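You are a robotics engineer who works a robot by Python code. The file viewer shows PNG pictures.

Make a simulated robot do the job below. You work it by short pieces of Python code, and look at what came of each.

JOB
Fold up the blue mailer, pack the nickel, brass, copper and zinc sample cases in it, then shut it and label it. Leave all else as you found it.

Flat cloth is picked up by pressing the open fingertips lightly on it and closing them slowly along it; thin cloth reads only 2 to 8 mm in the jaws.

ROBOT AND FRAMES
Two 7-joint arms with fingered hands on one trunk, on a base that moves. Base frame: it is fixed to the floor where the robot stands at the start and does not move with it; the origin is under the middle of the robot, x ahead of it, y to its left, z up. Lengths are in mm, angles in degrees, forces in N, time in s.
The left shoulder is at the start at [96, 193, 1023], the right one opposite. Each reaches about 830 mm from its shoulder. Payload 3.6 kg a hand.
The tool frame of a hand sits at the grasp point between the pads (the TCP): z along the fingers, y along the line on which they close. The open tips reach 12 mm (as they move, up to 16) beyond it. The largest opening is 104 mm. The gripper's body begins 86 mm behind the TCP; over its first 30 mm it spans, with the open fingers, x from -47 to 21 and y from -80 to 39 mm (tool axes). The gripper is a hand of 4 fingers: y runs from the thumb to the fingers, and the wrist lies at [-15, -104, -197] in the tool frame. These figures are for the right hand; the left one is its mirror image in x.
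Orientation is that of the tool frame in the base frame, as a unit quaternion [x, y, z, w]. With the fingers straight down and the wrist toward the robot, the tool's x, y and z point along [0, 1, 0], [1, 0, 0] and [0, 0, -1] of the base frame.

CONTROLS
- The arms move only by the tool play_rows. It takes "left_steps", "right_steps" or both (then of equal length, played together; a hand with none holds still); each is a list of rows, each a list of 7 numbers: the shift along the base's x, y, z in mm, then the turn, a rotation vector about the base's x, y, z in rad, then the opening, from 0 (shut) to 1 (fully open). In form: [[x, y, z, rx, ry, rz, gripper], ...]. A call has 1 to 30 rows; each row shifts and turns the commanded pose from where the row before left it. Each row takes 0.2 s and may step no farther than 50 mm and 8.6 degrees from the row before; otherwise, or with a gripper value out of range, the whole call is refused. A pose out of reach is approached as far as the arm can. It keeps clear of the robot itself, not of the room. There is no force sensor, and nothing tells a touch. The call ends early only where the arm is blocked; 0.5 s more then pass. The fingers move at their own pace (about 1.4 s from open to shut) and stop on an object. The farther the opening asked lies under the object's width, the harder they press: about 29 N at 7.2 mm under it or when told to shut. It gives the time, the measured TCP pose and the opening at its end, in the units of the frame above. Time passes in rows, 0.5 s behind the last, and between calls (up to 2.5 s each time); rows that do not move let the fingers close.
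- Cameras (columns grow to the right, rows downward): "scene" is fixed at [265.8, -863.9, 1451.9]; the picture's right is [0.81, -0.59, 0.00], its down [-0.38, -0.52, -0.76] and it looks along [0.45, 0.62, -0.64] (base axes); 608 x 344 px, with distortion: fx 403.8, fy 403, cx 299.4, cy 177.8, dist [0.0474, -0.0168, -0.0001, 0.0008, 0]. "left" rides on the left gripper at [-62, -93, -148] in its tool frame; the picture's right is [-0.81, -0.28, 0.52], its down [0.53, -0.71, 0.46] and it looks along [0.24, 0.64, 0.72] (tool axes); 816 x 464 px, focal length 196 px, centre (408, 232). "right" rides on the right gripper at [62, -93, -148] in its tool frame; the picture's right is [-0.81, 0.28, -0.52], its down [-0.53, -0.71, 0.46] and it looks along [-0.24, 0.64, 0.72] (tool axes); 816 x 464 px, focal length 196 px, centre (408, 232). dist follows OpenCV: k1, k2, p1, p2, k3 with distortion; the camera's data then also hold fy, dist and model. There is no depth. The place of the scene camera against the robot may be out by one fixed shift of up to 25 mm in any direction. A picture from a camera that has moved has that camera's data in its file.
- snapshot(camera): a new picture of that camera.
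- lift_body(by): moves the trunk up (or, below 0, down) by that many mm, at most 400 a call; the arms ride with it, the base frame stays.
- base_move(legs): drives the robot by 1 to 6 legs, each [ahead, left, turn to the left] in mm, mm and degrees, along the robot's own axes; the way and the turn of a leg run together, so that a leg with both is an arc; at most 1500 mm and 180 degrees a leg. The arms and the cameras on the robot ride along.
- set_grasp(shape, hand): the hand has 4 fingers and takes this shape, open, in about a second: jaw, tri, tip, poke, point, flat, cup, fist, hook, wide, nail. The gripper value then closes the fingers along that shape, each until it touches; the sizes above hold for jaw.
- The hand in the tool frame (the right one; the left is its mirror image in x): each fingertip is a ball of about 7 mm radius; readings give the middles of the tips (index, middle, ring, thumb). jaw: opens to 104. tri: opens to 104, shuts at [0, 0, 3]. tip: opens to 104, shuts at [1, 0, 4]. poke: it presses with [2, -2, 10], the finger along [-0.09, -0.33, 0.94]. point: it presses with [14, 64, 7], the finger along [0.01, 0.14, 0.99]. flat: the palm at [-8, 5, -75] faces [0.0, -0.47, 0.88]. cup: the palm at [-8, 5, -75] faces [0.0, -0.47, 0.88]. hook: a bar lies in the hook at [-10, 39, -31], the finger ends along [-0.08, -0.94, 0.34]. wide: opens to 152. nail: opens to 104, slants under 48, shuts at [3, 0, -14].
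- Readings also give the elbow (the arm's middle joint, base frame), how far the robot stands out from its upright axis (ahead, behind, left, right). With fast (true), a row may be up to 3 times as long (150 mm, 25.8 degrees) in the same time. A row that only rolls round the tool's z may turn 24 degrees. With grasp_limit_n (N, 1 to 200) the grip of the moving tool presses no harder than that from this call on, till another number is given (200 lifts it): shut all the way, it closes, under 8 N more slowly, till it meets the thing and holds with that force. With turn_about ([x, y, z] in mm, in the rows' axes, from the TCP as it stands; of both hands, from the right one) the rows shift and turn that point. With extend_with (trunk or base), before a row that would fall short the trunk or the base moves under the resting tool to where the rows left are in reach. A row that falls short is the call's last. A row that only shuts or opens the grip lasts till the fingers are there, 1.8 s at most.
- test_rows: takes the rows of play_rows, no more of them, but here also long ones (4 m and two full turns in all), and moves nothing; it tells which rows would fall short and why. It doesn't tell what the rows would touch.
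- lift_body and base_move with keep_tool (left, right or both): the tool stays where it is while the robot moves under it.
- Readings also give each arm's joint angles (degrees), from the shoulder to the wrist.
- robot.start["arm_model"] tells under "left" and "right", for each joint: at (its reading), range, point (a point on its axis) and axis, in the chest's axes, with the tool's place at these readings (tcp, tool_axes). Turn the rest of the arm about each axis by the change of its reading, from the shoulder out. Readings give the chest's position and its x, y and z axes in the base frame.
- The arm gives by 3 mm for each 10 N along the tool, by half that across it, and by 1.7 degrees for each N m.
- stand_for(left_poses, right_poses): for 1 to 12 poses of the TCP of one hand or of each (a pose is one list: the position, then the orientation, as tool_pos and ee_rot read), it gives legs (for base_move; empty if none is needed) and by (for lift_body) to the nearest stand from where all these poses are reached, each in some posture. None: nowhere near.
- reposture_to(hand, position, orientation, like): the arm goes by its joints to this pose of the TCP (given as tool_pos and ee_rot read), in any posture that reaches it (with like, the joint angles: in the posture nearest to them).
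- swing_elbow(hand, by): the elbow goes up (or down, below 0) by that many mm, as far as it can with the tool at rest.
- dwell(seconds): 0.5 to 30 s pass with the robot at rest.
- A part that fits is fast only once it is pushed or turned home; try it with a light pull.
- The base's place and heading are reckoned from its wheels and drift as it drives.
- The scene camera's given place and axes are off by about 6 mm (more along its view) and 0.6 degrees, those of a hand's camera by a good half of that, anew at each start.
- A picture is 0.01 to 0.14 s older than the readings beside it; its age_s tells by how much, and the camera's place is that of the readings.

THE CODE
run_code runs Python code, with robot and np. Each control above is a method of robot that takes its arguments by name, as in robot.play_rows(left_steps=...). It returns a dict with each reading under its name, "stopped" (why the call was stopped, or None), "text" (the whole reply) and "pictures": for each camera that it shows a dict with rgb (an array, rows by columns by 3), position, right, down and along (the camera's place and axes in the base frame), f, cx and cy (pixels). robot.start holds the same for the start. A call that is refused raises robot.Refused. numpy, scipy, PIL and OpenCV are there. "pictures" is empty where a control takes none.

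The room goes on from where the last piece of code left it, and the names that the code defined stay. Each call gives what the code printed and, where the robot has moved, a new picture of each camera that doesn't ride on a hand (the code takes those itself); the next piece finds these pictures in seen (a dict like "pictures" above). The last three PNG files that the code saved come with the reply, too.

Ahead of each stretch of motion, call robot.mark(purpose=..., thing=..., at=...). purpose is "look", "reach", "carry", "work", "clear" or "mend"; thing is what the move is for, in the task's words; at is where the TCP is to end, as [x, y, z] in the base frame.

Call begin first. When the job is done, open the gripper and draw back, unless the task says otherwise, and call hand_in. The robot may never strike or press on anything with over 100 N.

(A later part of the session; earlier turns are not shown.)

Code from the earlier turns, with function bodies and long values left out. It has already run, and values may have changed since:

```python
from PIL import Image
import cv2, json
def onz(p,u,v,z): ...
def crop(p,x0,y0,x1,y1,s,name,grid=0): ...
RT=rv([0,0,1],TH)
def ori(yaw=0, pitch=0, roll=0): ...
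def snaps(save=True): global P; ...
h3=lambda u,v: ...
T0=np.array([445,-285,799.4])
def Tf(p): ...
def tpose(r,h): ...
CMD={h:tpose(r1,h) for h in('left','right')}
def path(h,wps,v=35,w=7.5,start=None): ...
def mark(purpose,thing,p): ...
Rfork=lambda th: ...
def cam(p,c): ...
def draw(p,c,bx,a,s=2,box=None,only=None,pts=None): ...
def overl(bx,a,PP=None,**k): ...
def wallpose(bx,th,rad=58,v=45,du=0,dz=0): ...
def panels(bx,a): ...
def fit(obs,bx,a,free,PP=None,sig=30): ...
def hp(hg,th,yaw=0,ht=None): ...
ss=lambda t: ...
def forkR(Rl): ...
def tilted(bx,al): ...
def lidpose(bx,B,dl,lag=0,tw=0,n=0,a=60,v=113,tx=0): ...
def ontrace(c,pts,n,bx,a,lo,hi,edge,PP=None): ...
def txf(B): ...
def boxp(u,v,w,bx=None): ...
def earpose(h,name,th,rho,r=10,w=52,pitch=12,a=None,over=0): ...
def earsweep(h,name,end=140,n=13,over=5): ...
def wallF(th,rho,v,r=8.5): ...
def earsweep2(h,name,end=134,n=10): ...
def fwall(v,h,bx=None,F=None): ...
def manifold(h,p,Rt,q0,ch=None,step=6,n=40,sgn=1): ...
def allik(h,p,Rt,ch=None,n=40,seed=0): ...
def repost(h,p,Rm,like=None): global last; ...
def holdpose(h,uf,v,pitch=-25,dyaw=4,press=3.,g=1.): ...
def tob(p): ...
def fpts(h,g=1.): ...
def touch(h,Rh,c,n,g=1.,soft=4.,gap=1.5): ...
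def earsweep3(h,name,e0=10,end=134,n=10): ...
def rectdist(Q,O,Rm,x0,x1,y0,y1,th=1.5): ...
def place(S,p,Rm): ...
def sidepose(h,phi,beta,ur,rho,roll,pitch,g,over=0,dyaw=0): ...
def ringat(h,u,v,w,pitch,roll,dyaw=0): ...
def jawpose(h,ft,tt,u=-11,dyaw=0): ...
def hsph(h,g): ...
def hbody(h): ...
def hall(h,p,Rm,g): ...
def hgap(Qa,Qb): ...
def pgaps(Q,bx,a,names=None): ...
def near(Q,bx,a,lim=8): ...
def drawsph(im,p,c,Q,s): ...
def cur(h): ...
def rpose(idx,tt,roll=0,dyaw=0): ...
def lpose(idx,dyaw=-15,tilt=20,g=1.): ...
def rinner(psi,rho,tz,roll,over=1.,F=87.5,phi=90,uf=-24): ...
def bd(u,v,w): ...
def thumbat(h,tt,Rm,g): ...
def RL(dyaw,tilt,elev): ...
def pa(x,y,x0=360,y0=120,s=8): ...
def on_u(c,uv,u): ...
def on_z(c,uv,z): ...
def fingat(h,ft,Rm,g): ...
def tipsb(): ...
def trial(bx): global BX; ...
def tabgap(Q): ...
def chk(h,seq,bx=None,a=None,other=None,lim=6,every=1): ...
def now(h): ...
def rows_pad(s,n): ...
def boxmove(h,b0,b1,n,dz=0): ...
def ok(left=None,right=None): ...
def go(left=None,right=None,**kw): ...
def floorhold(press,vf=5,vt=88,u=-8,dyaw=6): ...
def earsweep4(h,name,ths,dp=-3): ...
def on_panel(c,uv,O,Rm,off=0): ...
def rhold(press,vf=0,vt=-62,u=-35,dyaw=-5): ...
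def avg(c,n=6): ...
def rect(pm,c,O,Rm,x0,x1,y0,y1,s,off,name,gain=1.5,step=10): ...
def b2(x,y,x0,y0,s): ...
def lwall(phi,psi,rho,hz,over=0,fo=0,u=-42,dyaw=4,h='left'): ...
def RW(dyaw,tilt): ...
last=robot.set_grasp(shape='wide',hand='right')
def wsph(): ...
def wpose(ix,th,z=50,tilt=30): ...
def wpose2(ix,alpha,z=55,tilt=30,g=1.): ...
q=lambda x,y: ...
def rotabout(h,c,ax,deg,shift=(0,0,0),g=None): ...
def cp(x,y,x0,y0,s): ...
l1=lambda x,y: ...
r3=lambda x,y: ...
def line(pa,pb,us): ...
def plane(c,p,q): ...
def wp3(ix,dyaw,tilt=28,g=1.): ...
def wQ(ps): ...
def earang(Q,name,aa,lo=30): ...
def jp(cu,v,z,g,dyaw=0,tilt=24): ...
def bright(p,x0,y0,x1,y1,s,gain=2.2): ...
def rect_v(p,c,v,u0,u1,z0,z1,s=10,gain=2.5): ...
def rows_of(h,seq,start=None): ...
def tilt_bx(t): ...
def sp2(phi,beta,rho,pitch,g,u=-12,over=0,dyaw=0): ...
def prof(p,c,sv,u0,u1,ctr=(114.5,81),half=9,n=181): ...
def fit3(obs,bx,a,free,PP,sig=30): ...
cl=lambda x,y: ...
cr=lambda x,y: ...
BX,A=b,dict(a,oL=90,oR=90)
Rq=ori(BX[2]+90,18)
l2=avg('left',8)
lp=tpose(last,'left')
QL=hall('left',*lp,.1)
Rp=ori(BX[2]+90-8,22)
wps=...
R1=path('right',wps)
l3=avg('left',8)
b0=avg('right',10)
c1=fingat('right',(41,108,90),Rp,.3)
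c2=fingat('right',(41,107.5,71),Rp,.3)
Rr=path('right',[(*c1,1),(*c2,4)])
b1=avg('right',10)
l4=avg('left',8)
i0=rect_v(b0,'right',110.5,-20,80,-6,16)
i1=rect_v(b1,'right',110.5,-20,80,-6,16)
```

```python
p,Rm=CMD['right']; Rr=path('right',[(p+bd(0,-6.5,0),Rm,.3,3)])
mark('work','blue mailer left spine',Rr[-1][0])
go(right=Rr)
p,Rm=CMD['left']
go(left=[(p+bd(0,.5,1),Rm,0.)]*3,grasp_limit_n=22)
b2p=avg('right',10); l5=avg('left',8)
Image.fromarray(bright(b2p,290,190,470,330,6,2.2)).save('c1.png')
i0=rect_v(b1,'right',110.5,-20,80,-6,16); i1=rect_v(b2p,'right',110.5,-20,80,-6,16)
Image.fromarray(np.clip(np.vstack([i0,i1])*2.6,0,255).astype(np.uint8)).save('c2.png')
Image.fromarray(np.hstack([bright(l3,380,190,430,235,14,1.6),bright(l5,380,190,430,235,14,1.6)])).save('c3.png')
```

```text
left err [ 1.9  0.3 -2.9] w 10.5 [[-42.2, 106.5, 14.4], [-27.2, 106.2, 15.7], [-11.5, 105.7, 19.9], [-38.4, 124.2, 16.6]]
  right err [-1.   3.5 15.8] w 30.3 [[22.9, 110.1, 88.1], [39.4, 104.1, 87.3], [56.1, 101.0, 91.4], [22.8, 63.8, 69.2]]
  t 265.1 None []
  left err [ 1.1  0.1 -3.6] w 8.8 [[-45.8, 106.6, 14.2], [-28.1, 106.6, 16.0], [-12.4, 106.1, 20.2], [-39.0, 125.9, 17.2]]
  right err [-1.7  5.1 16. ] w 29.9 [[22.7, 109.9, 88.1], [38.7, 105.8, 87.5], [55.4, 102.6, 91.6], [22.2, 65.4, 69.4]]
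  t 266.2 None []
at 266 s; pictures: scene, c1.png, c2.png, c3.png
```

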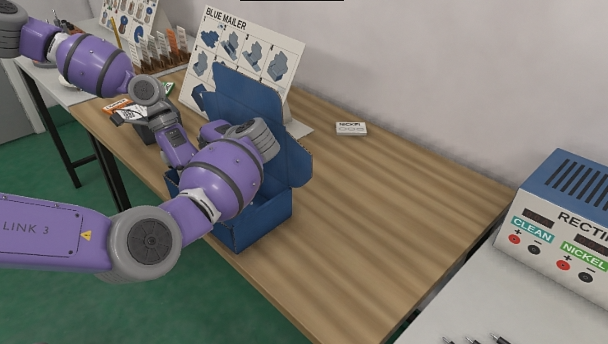

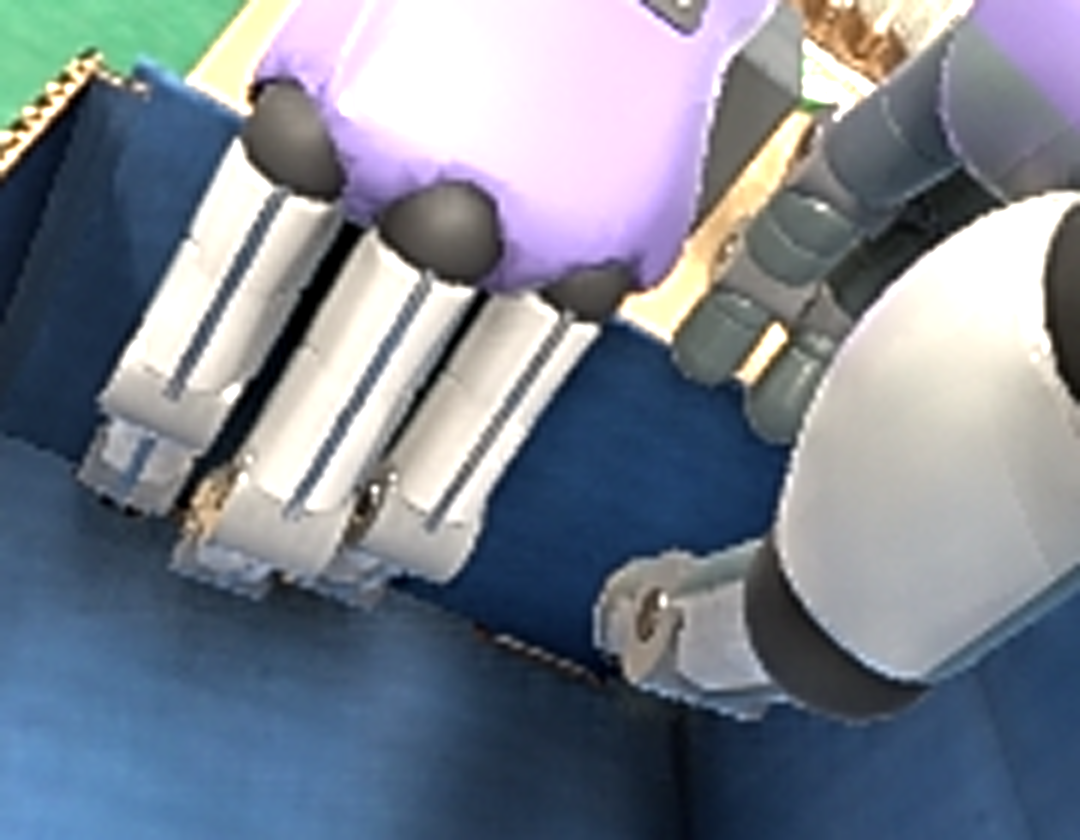

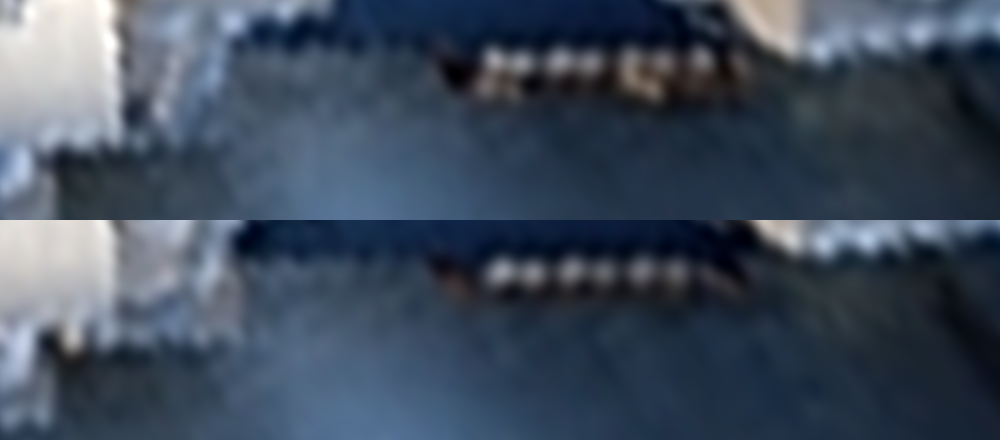

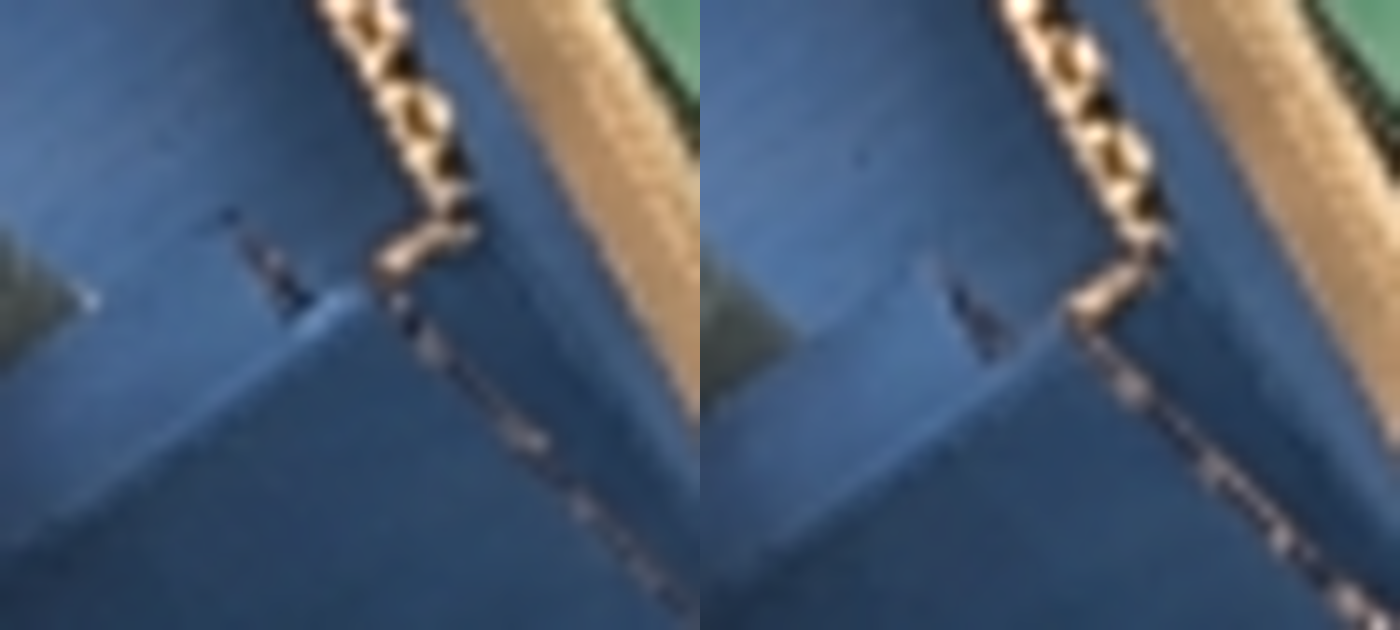

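```python
p,Rm=CMD['left']
mark('clear','blue mailer left wall',p)
go(left=[(p,Rm,.14),(p,Rm,.2),(p+bd(0,0,1),Rm,.28),(p+bd(0,0,2),Rm,.28)])
b3=avg('right',10); l6=avg('left',8)
Image.fromarray(bright(b3,290,190,470,330,6,2.2)).save('c1.png')
i0=rect_v(b2p,'right',110.5,-20,80,-6,16); i1=rect_v(b3,'right',110.5,-20,80,-6,16)
Image.fromarray(np.clip(np.vstack([i0,i1])*2.6,0,255).astype(np.uint8)).save('c2.png')
```

```text
left err [ 0.9 -0.4 -1.3] w 28.6 [[-45.7, 98.1, 18.3], [-28.5, 97.7, 18.5], [-12.7, 97.6, 21.8], [-38.6, 142.1, 20.1]]
  right err [ 0.   5.1 17. ] w 29.0 [[23.8, 106.6, 87.9], [40.6, 105.7, 88.4], [57.3, 102.5, 92.6], [23.8, 65.4, 70.4]]
  t 268.8 None []
at 269 s; pictures: scene, c1.png, c2.png
```

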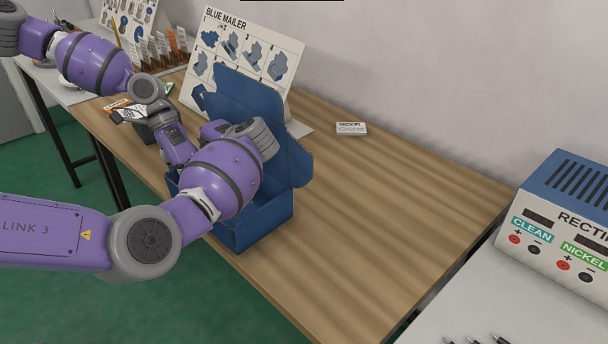

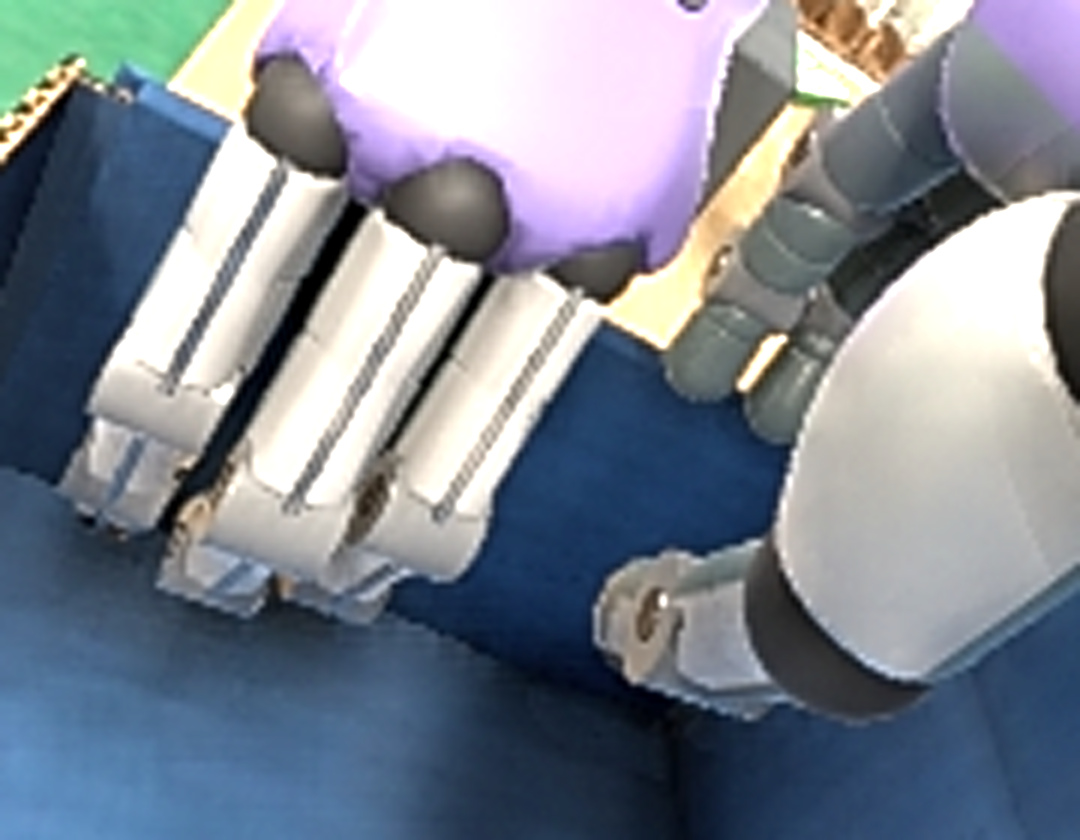

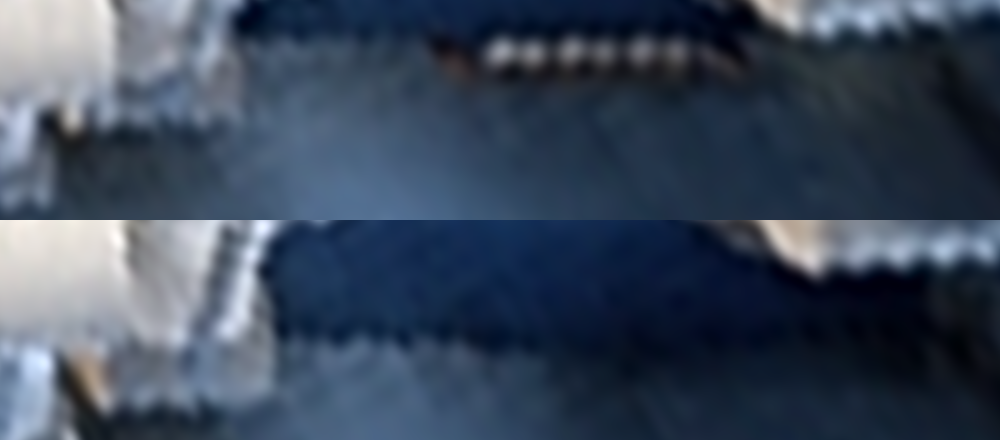

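```python
p,Rm=CMD['right']; Rr=path('right',[(p+bd(0,4,18),Rm,.3,2),(p+bd(-2,-8,38),Rm,.3,2),(p+bd(-8,-40,48),Rm,.3,2)])
p,Rm=CMD['left']; L=path('left',[(p+bd(0,-3,2),Rm,.28,2),(p+bd(0,-4,45),Rm,.3,2),(p+bd(-3,0,85),Rm,.3,2)])
mark('clear','blue mailer',Rr[-1][0])
go(left=L,right=Rr); snaps(False); overl(BX,A)
for n,x in dict(nickel=(971,-147,807),copper=(460,365,807),zinc=(620,405,807),base=(-21,-222,0)).items(): print(n,Tf(np.array(x,float)).round())
print(T0,RT)
```

```text
left err [ 0.1  0.9 -1.5] w 29.8 [[-50.2, 97.7, 103.5], [-32.6, 98.1, 103.0], [-15.8, 98.3, 107.4], [-41.8, 143.5, 104.6]]
  right err [ 1.1 -0.1  0.6] w 28.2 [[16.9, 62.4, 119.2], [33.7, 60.7, 119.1], [50.4, 57.6, 123.3], [16.8, 19.7, 102.9]]
  t 271.1 None []
nickel [541.  57.   8.]
copper [113. 640.   8.]
zinc [277. 656.   8.]
base [-451.  132. -799.]
[ 445.  -285.   799.4] [[ 0.98862551 -0.15039814  0.        ]
 [ 0.15039814  0.98862551  0.        ]
 [ 0.          0.          1.        ]]
at 271 s; pictures: scene, s.png, l.png, r.png
```

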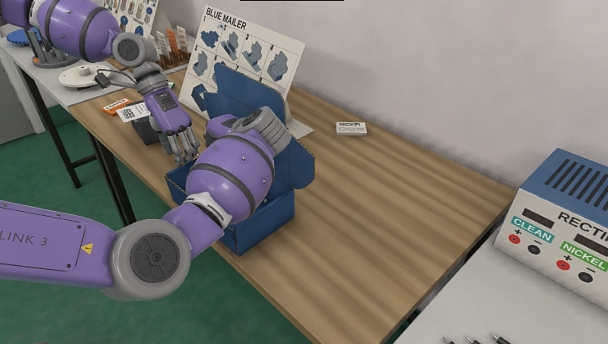

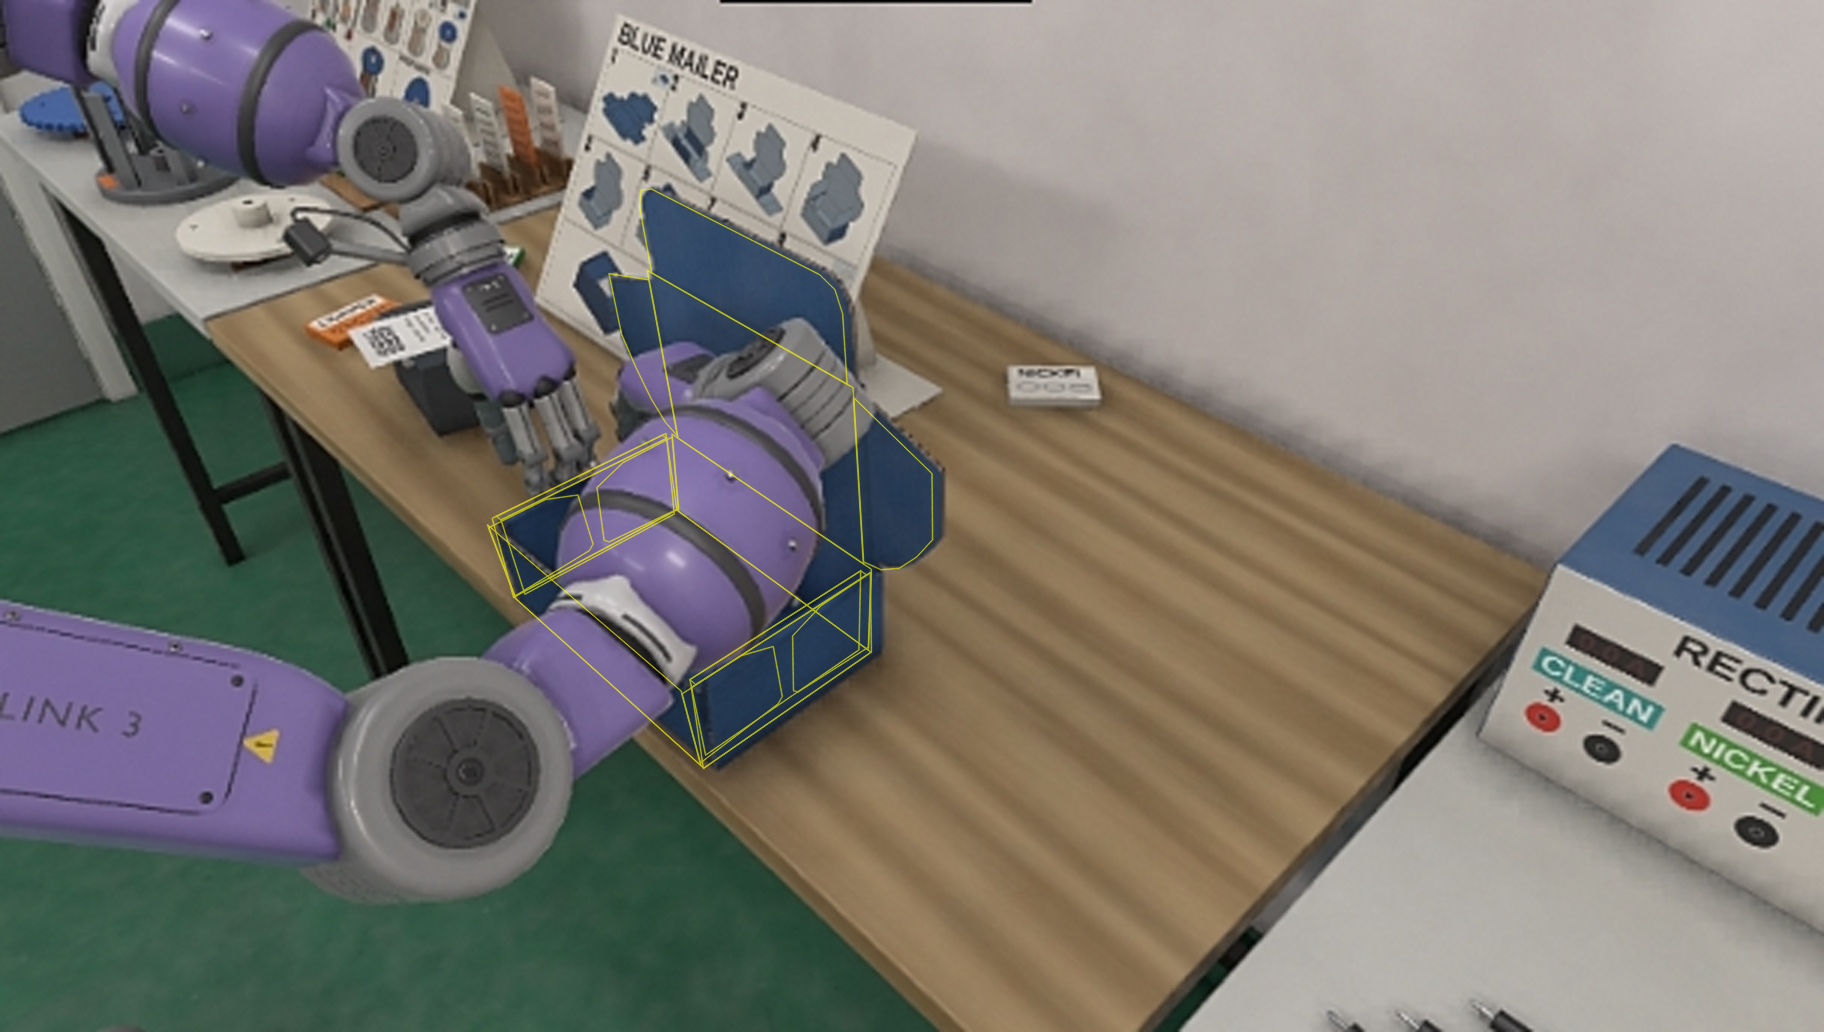

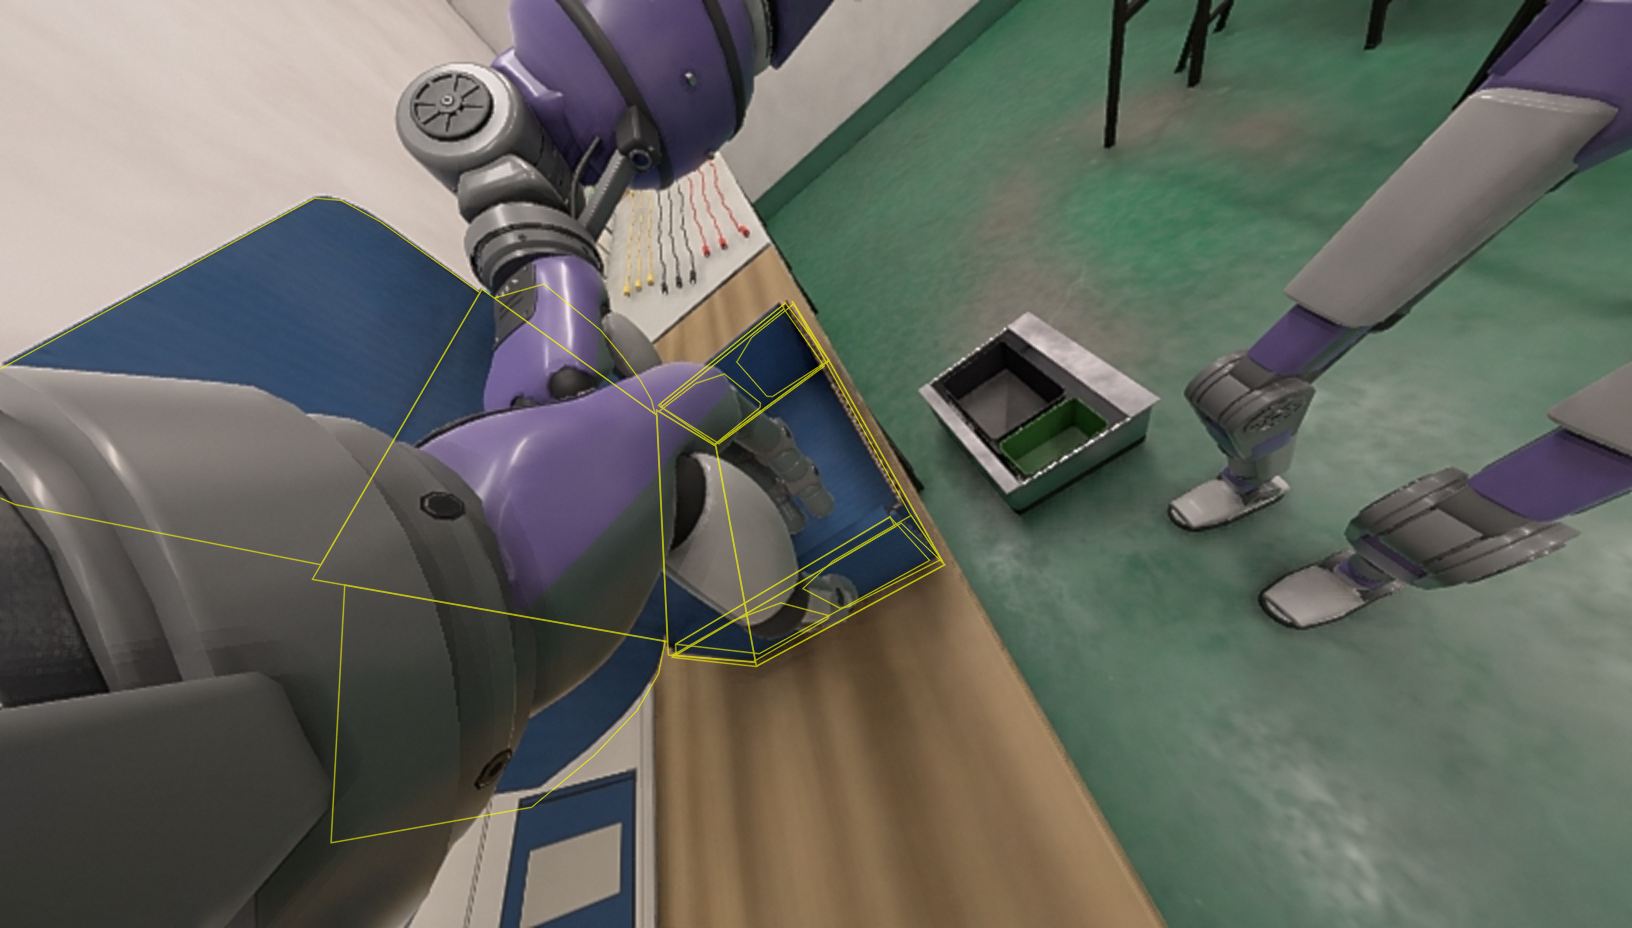

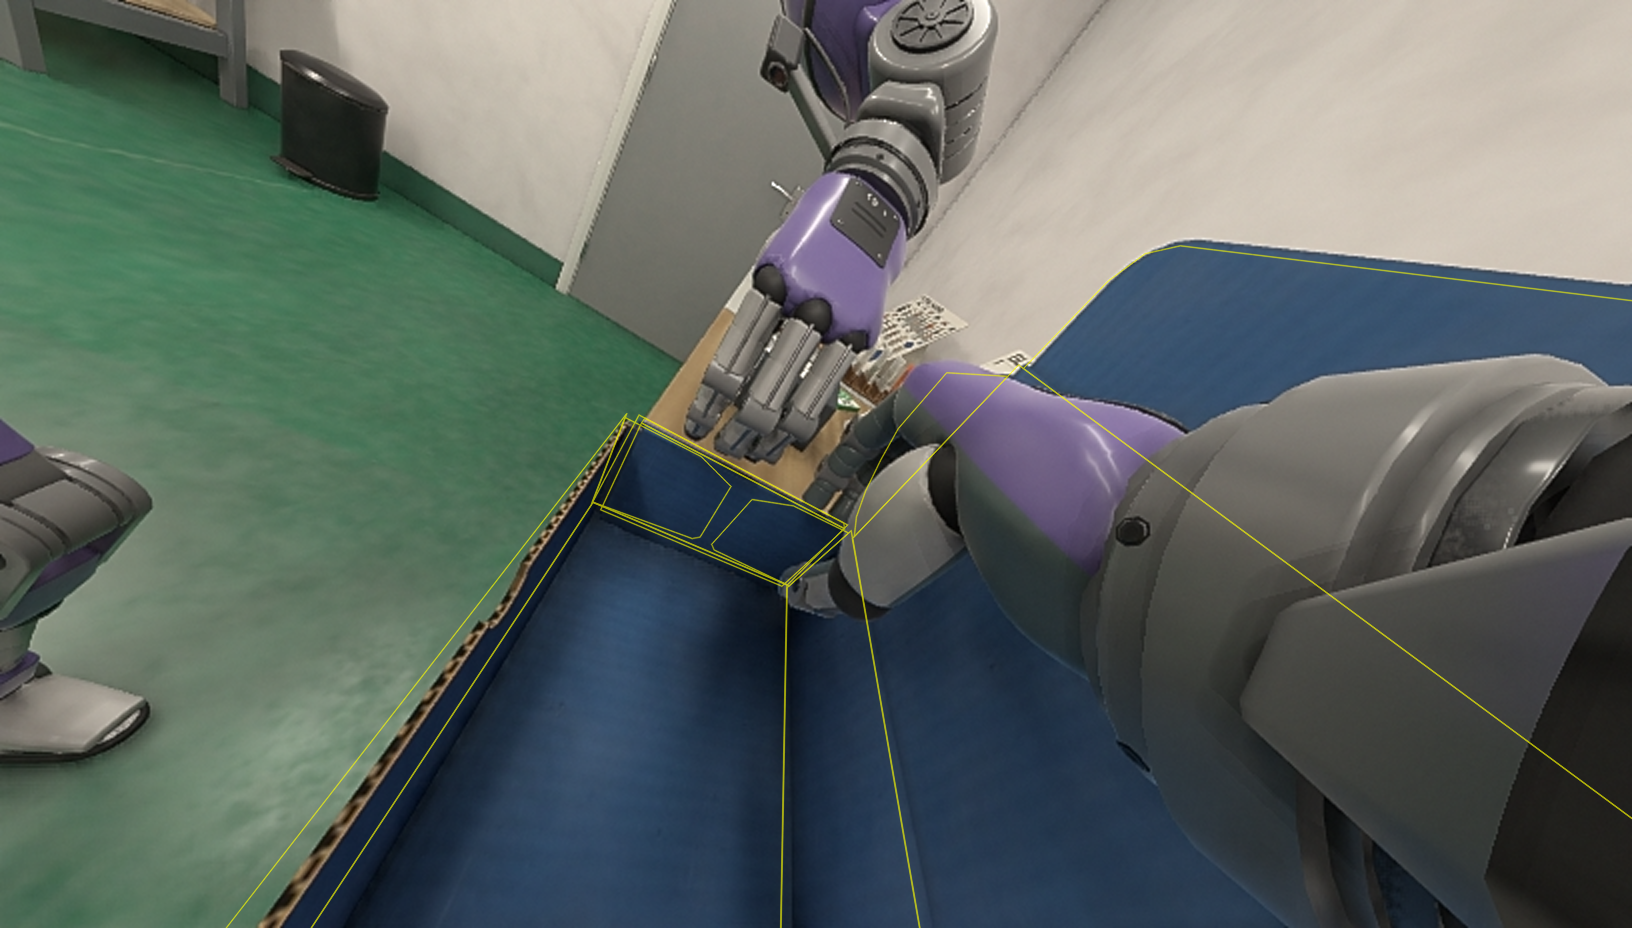

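```python
ps_=avg('scene',12); pr_=avg('right',8)
crop(ps_,325,112,378,145,22,'c1.png'); crop(ps_,92,72,185,128,14,'c2.png')
Image.fromarray(bright(pr_,285,195,440,310,7,2.4)).save('c3.png')
print(last['text'])
```

```text
clock: 271.1
left_tool_pos: [463.4, -117.4, 906.9]
left_ee_rot: [0.997, 0.075, -0.001, -0.009]
left_gripper_width: 29.8
left_shape: jaw
left_fingertips: [[-7.0, 23.6, 3.6], [10.6, 23.1, 4.1], [27.4, 22.7, -0.3], [1.1, -22.3, 3.3]]
left_joint angles: [111.0, 34.6, -108.4, 88.3, -62.2, 43.4, 128.8]
left_elbow: [258.0, 162.4, 1205.8]
right_tool_pos: [538.4, -187.8, 914.1]
right_ee_rot: [-0.01, 0.982, 0.191, 0.001]
right_gripper_width: 28.2
right_shape: wide
right_fingertips: [[6.1, 21.9, 4.0], [-10.7, 22.5, 4.4], [-27.7, 23.3, 0.3], [0.5, -23.4, 3.3]]
right_joint angles: [68.8, 23.0, -36.6, 69.2, 93.6, -70.9, -66.7]
right_elbow: [297.7, -484.3, 1032.3]
left joints allow a turn about the tool's z of: [320.0, -20.0]
right joints allow a turn about the tool's z of: [230.0, -50.0]
trunk travel left (down, up): [-451.0, 85.0]
robot x, y, heading: [-21.1, -221.9, 7.4]
stands out: [610.0, 260.0, 422.0, 374.0]
chest position: [14.5, -219.6, 1228.6]
chest axes: [[0.9126, 0.119, -0.3911], [-0.1293, 0.9916, 0.0], [0.3878, 0.0506, 0.9203]]
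at 271 s; pictures: c1.png, c2.png, c3.png
```

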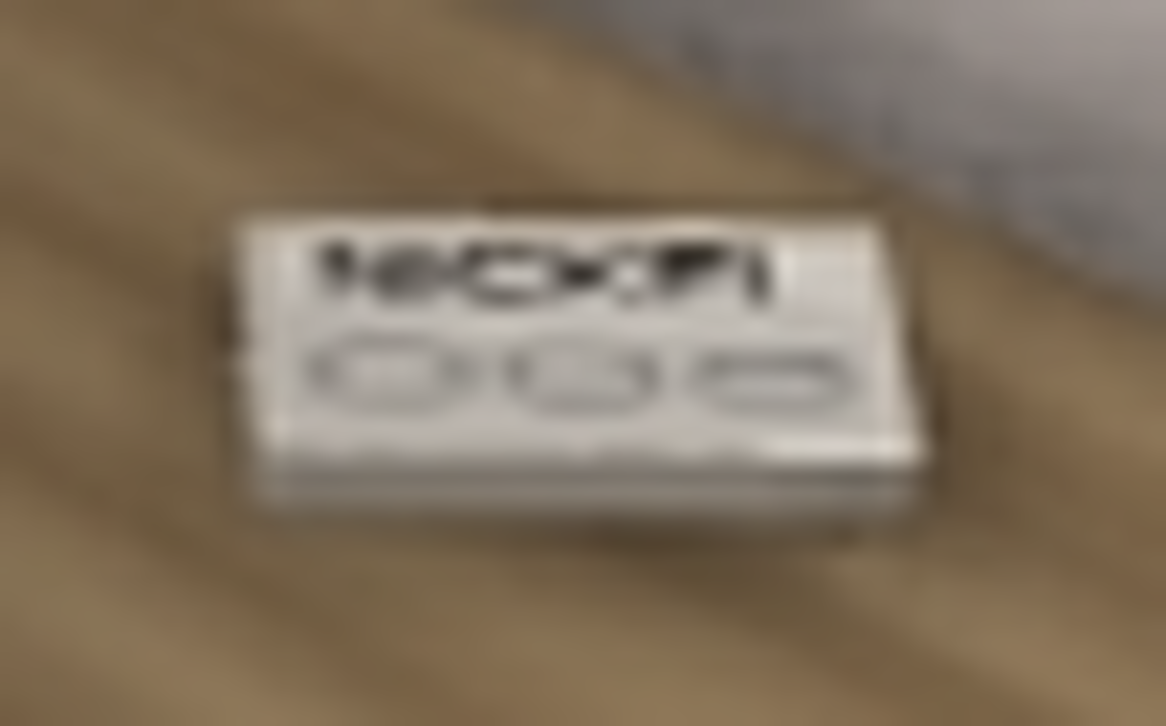

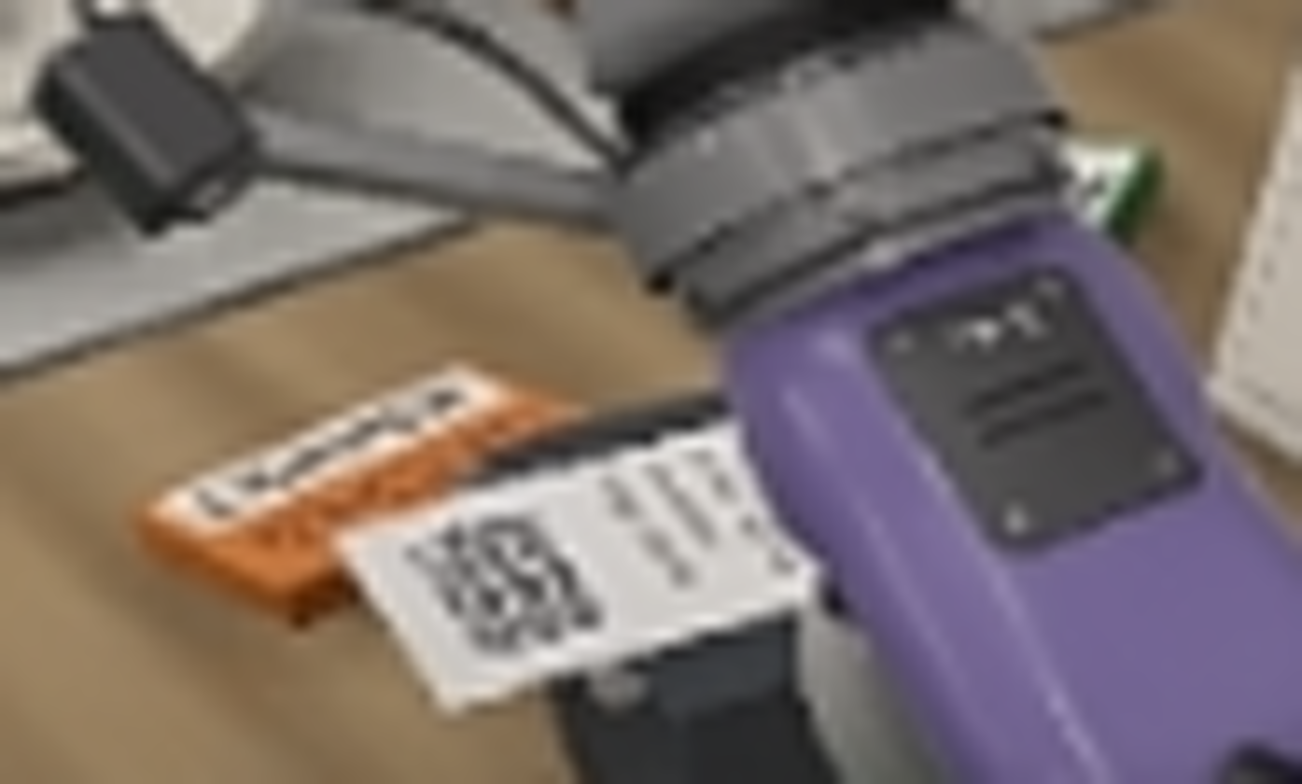

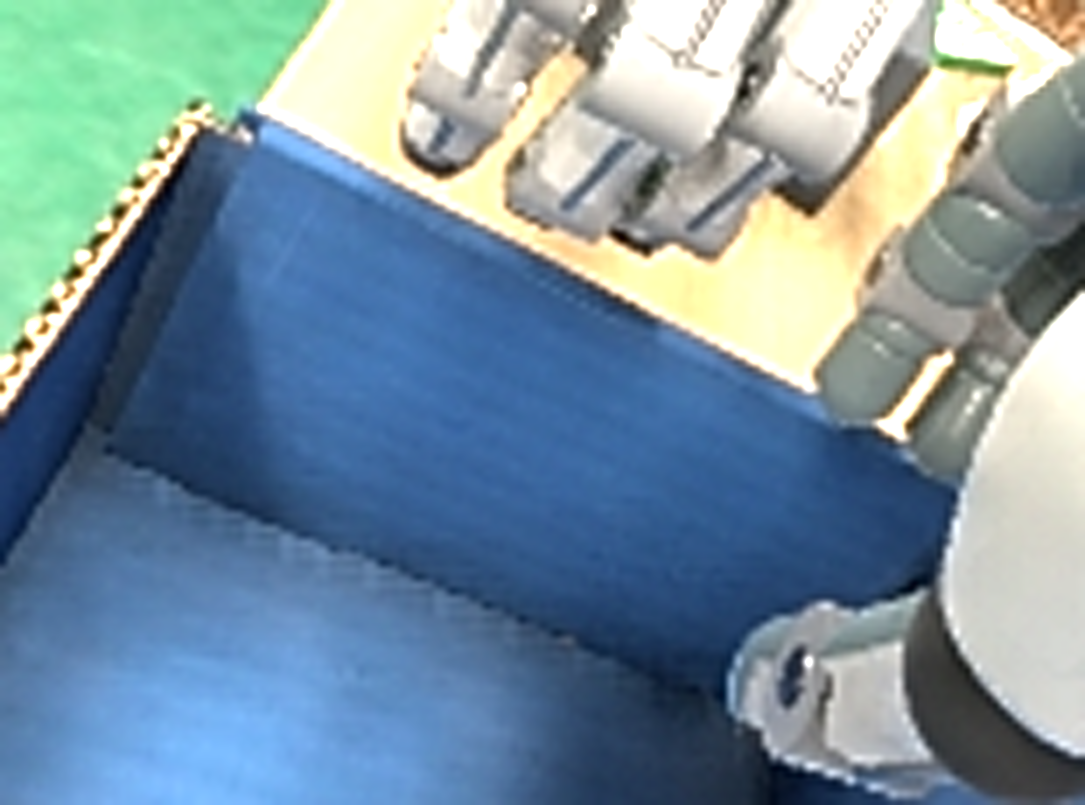

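```python
Cs=cam(ps_,'scene')
N=np.array([onz(Cs,*cp(x,y,325,112,22),11) for x,y in((238,218),(880,228),(928,465),(262,452))]); print(N.round(1),N.mean(0).round(1),[round(np.linalg.norm(N[i]-N[(i+1)%4]),1) for i in range(4)],np.degrees(np.arctan2(*(N[1]+N[2]-N[0]-N[3])[[1,0]])))
Cc=np.array([onz(Cs,*cp(x,y,92,72,14),11) for x,y in((130,520),(470,362),(290,598))]); print(Cc.round())
for nm,(x,y) in dict(wallfoot1=(880,258),wallfoot2=(1545,570),tableL_front=(205,322),tableL_back=(560,205),cardL=(537,300),foot_back=(941,391),foot_r=(838,448),tab_rf=(1140,1030)).items(): print(nm,onz(Cs,*h3(x,y),.6).round())
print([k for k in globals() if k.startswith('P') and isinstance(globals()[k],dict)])
ims=[]
for k in ['P0','P1','P2','P3','P4','P5','P6']:
    for c in ('left','right'):
        if c in globals()[k]: ims.append(cv2.resize(globals()[k][c]['rgb'],(544,309),interpolation=cv2.INTER_AREA))
while len(ims)%3: ims.append(ims[0]*0)
Image.fromarray(np.vstack([np.hstack(ims[i:i+3]) for i in range(0,len(ims),3)])).save('c1.png')
```

```text
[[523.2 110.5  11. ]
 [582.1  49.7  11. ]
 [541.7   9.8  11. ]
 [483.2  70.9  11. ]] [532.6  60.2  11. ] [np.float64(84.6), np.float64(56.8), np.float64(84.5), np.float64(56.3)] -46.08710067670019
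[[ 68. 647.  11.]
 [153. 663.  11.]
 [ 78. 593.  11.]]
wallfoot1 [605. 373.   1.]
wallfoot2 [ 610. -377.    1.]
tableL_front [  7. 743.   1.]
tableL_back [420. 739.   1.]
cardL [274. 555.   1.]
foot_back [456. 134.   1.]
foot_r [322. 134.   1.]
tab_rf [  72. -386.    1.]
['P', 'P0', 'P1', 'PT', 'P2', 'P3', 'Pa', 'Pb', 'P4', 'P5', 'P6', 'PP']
at 271 s; pictures: c1.png
```

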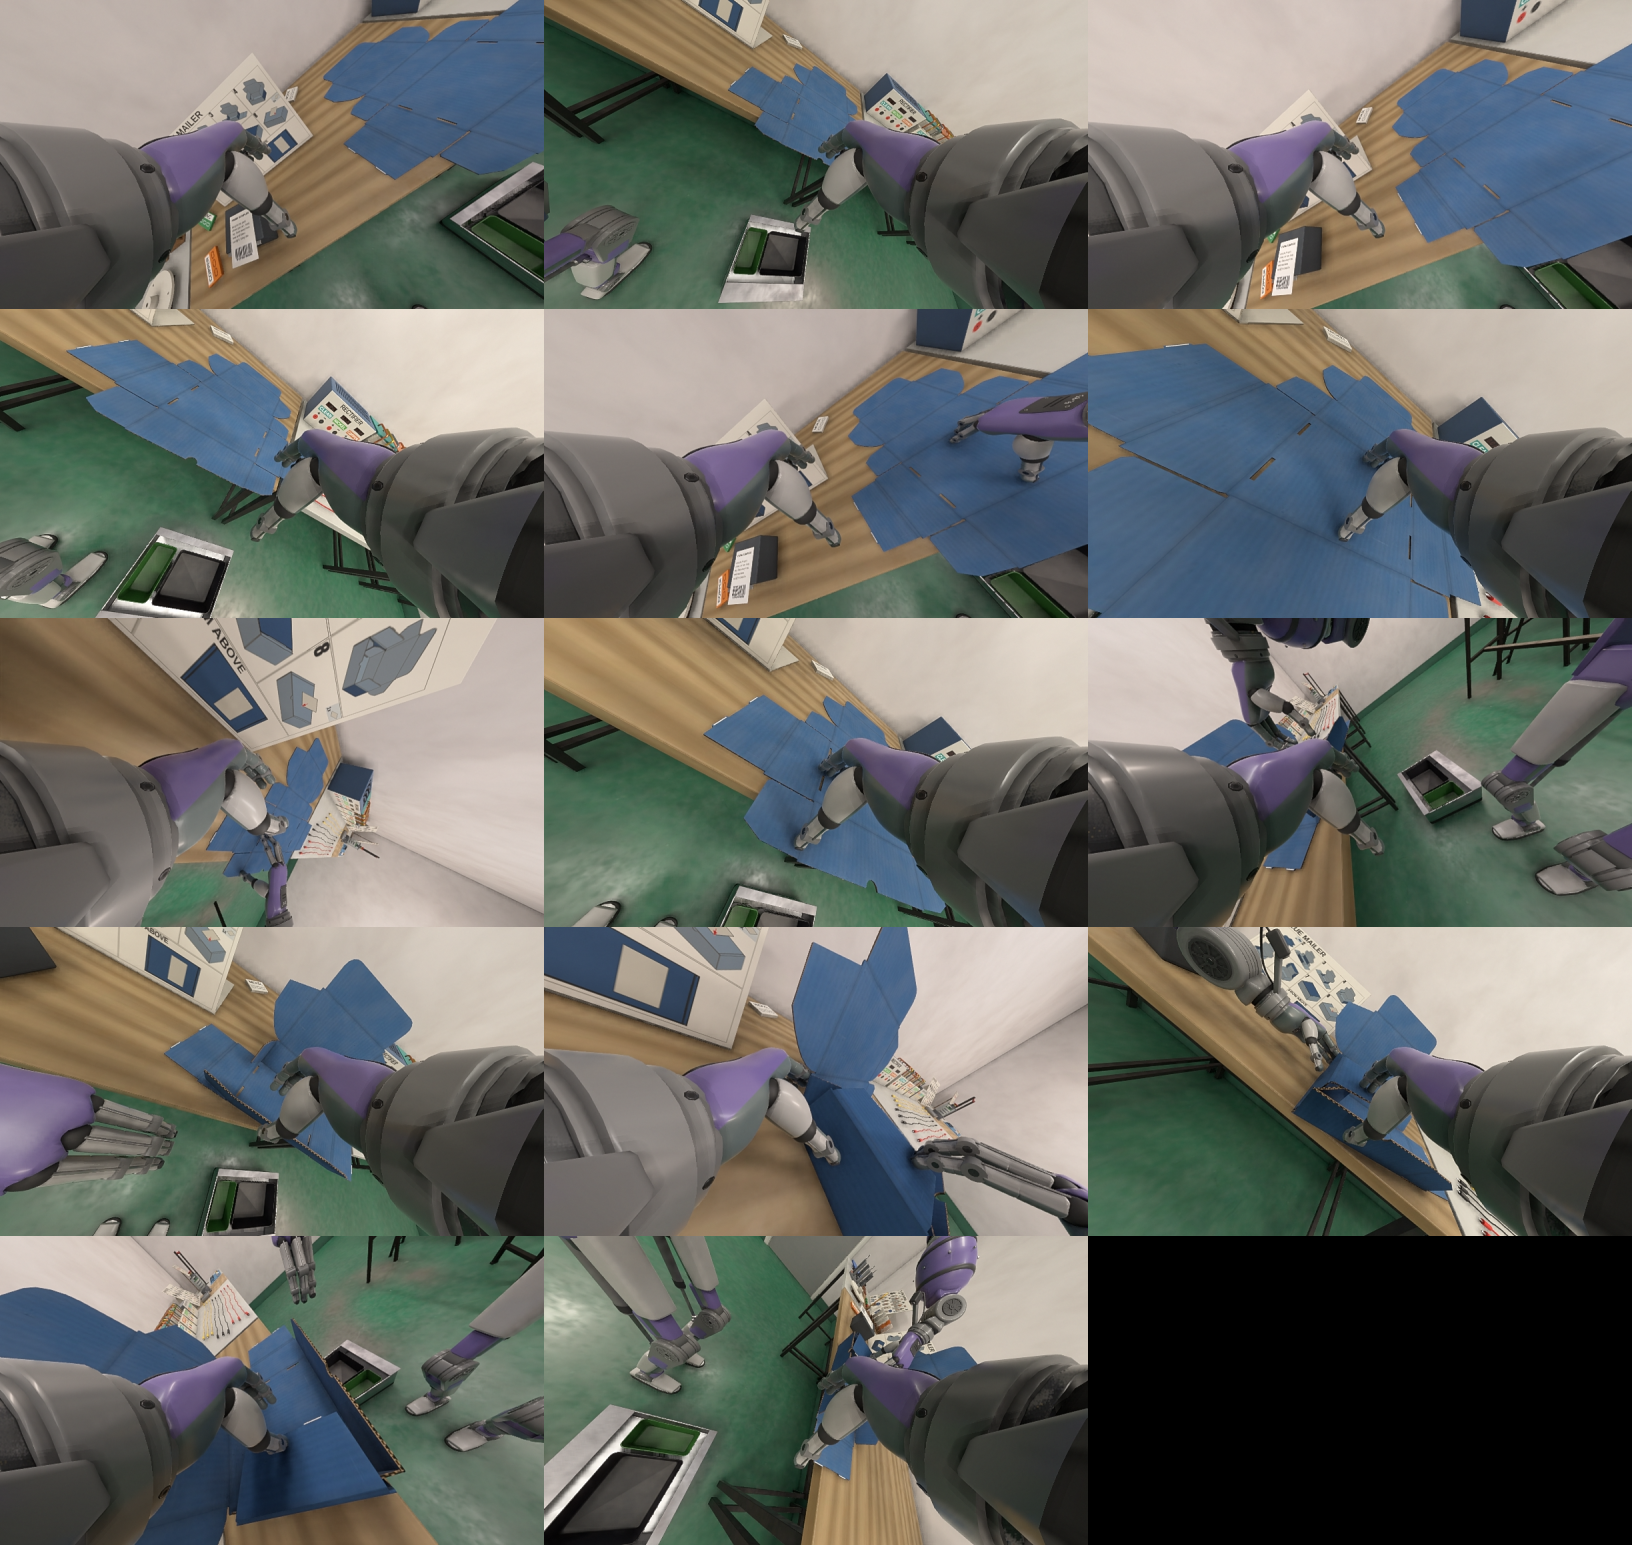

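```python
import inspect
P7=snaps(True)
print(last.keys())
```

```text
dict_keys(['stopped', 'text', 'clock', 'left_tool_pos', 'left_ee_rot', 'left_gripper_width', 'left_shape', 'left_fingertips', 'left_joint angles', 'left_elbow', 'right_tool_pos', 'right_ee_rot', 'right_gripper_width', 'right_shape', 'right_fingertips', 'right_joint angles', 'right_elbow', "left joints allow a turn about the tool's z of", "right joints allow a turn about the tool's z of", 'trunk travel left (down, up)', 'robot x, y, heading', 'stands out', 'chest position', 'chest axes', 'pictures'])
at 271 s; pictures: s.png, l.png, r.png
```

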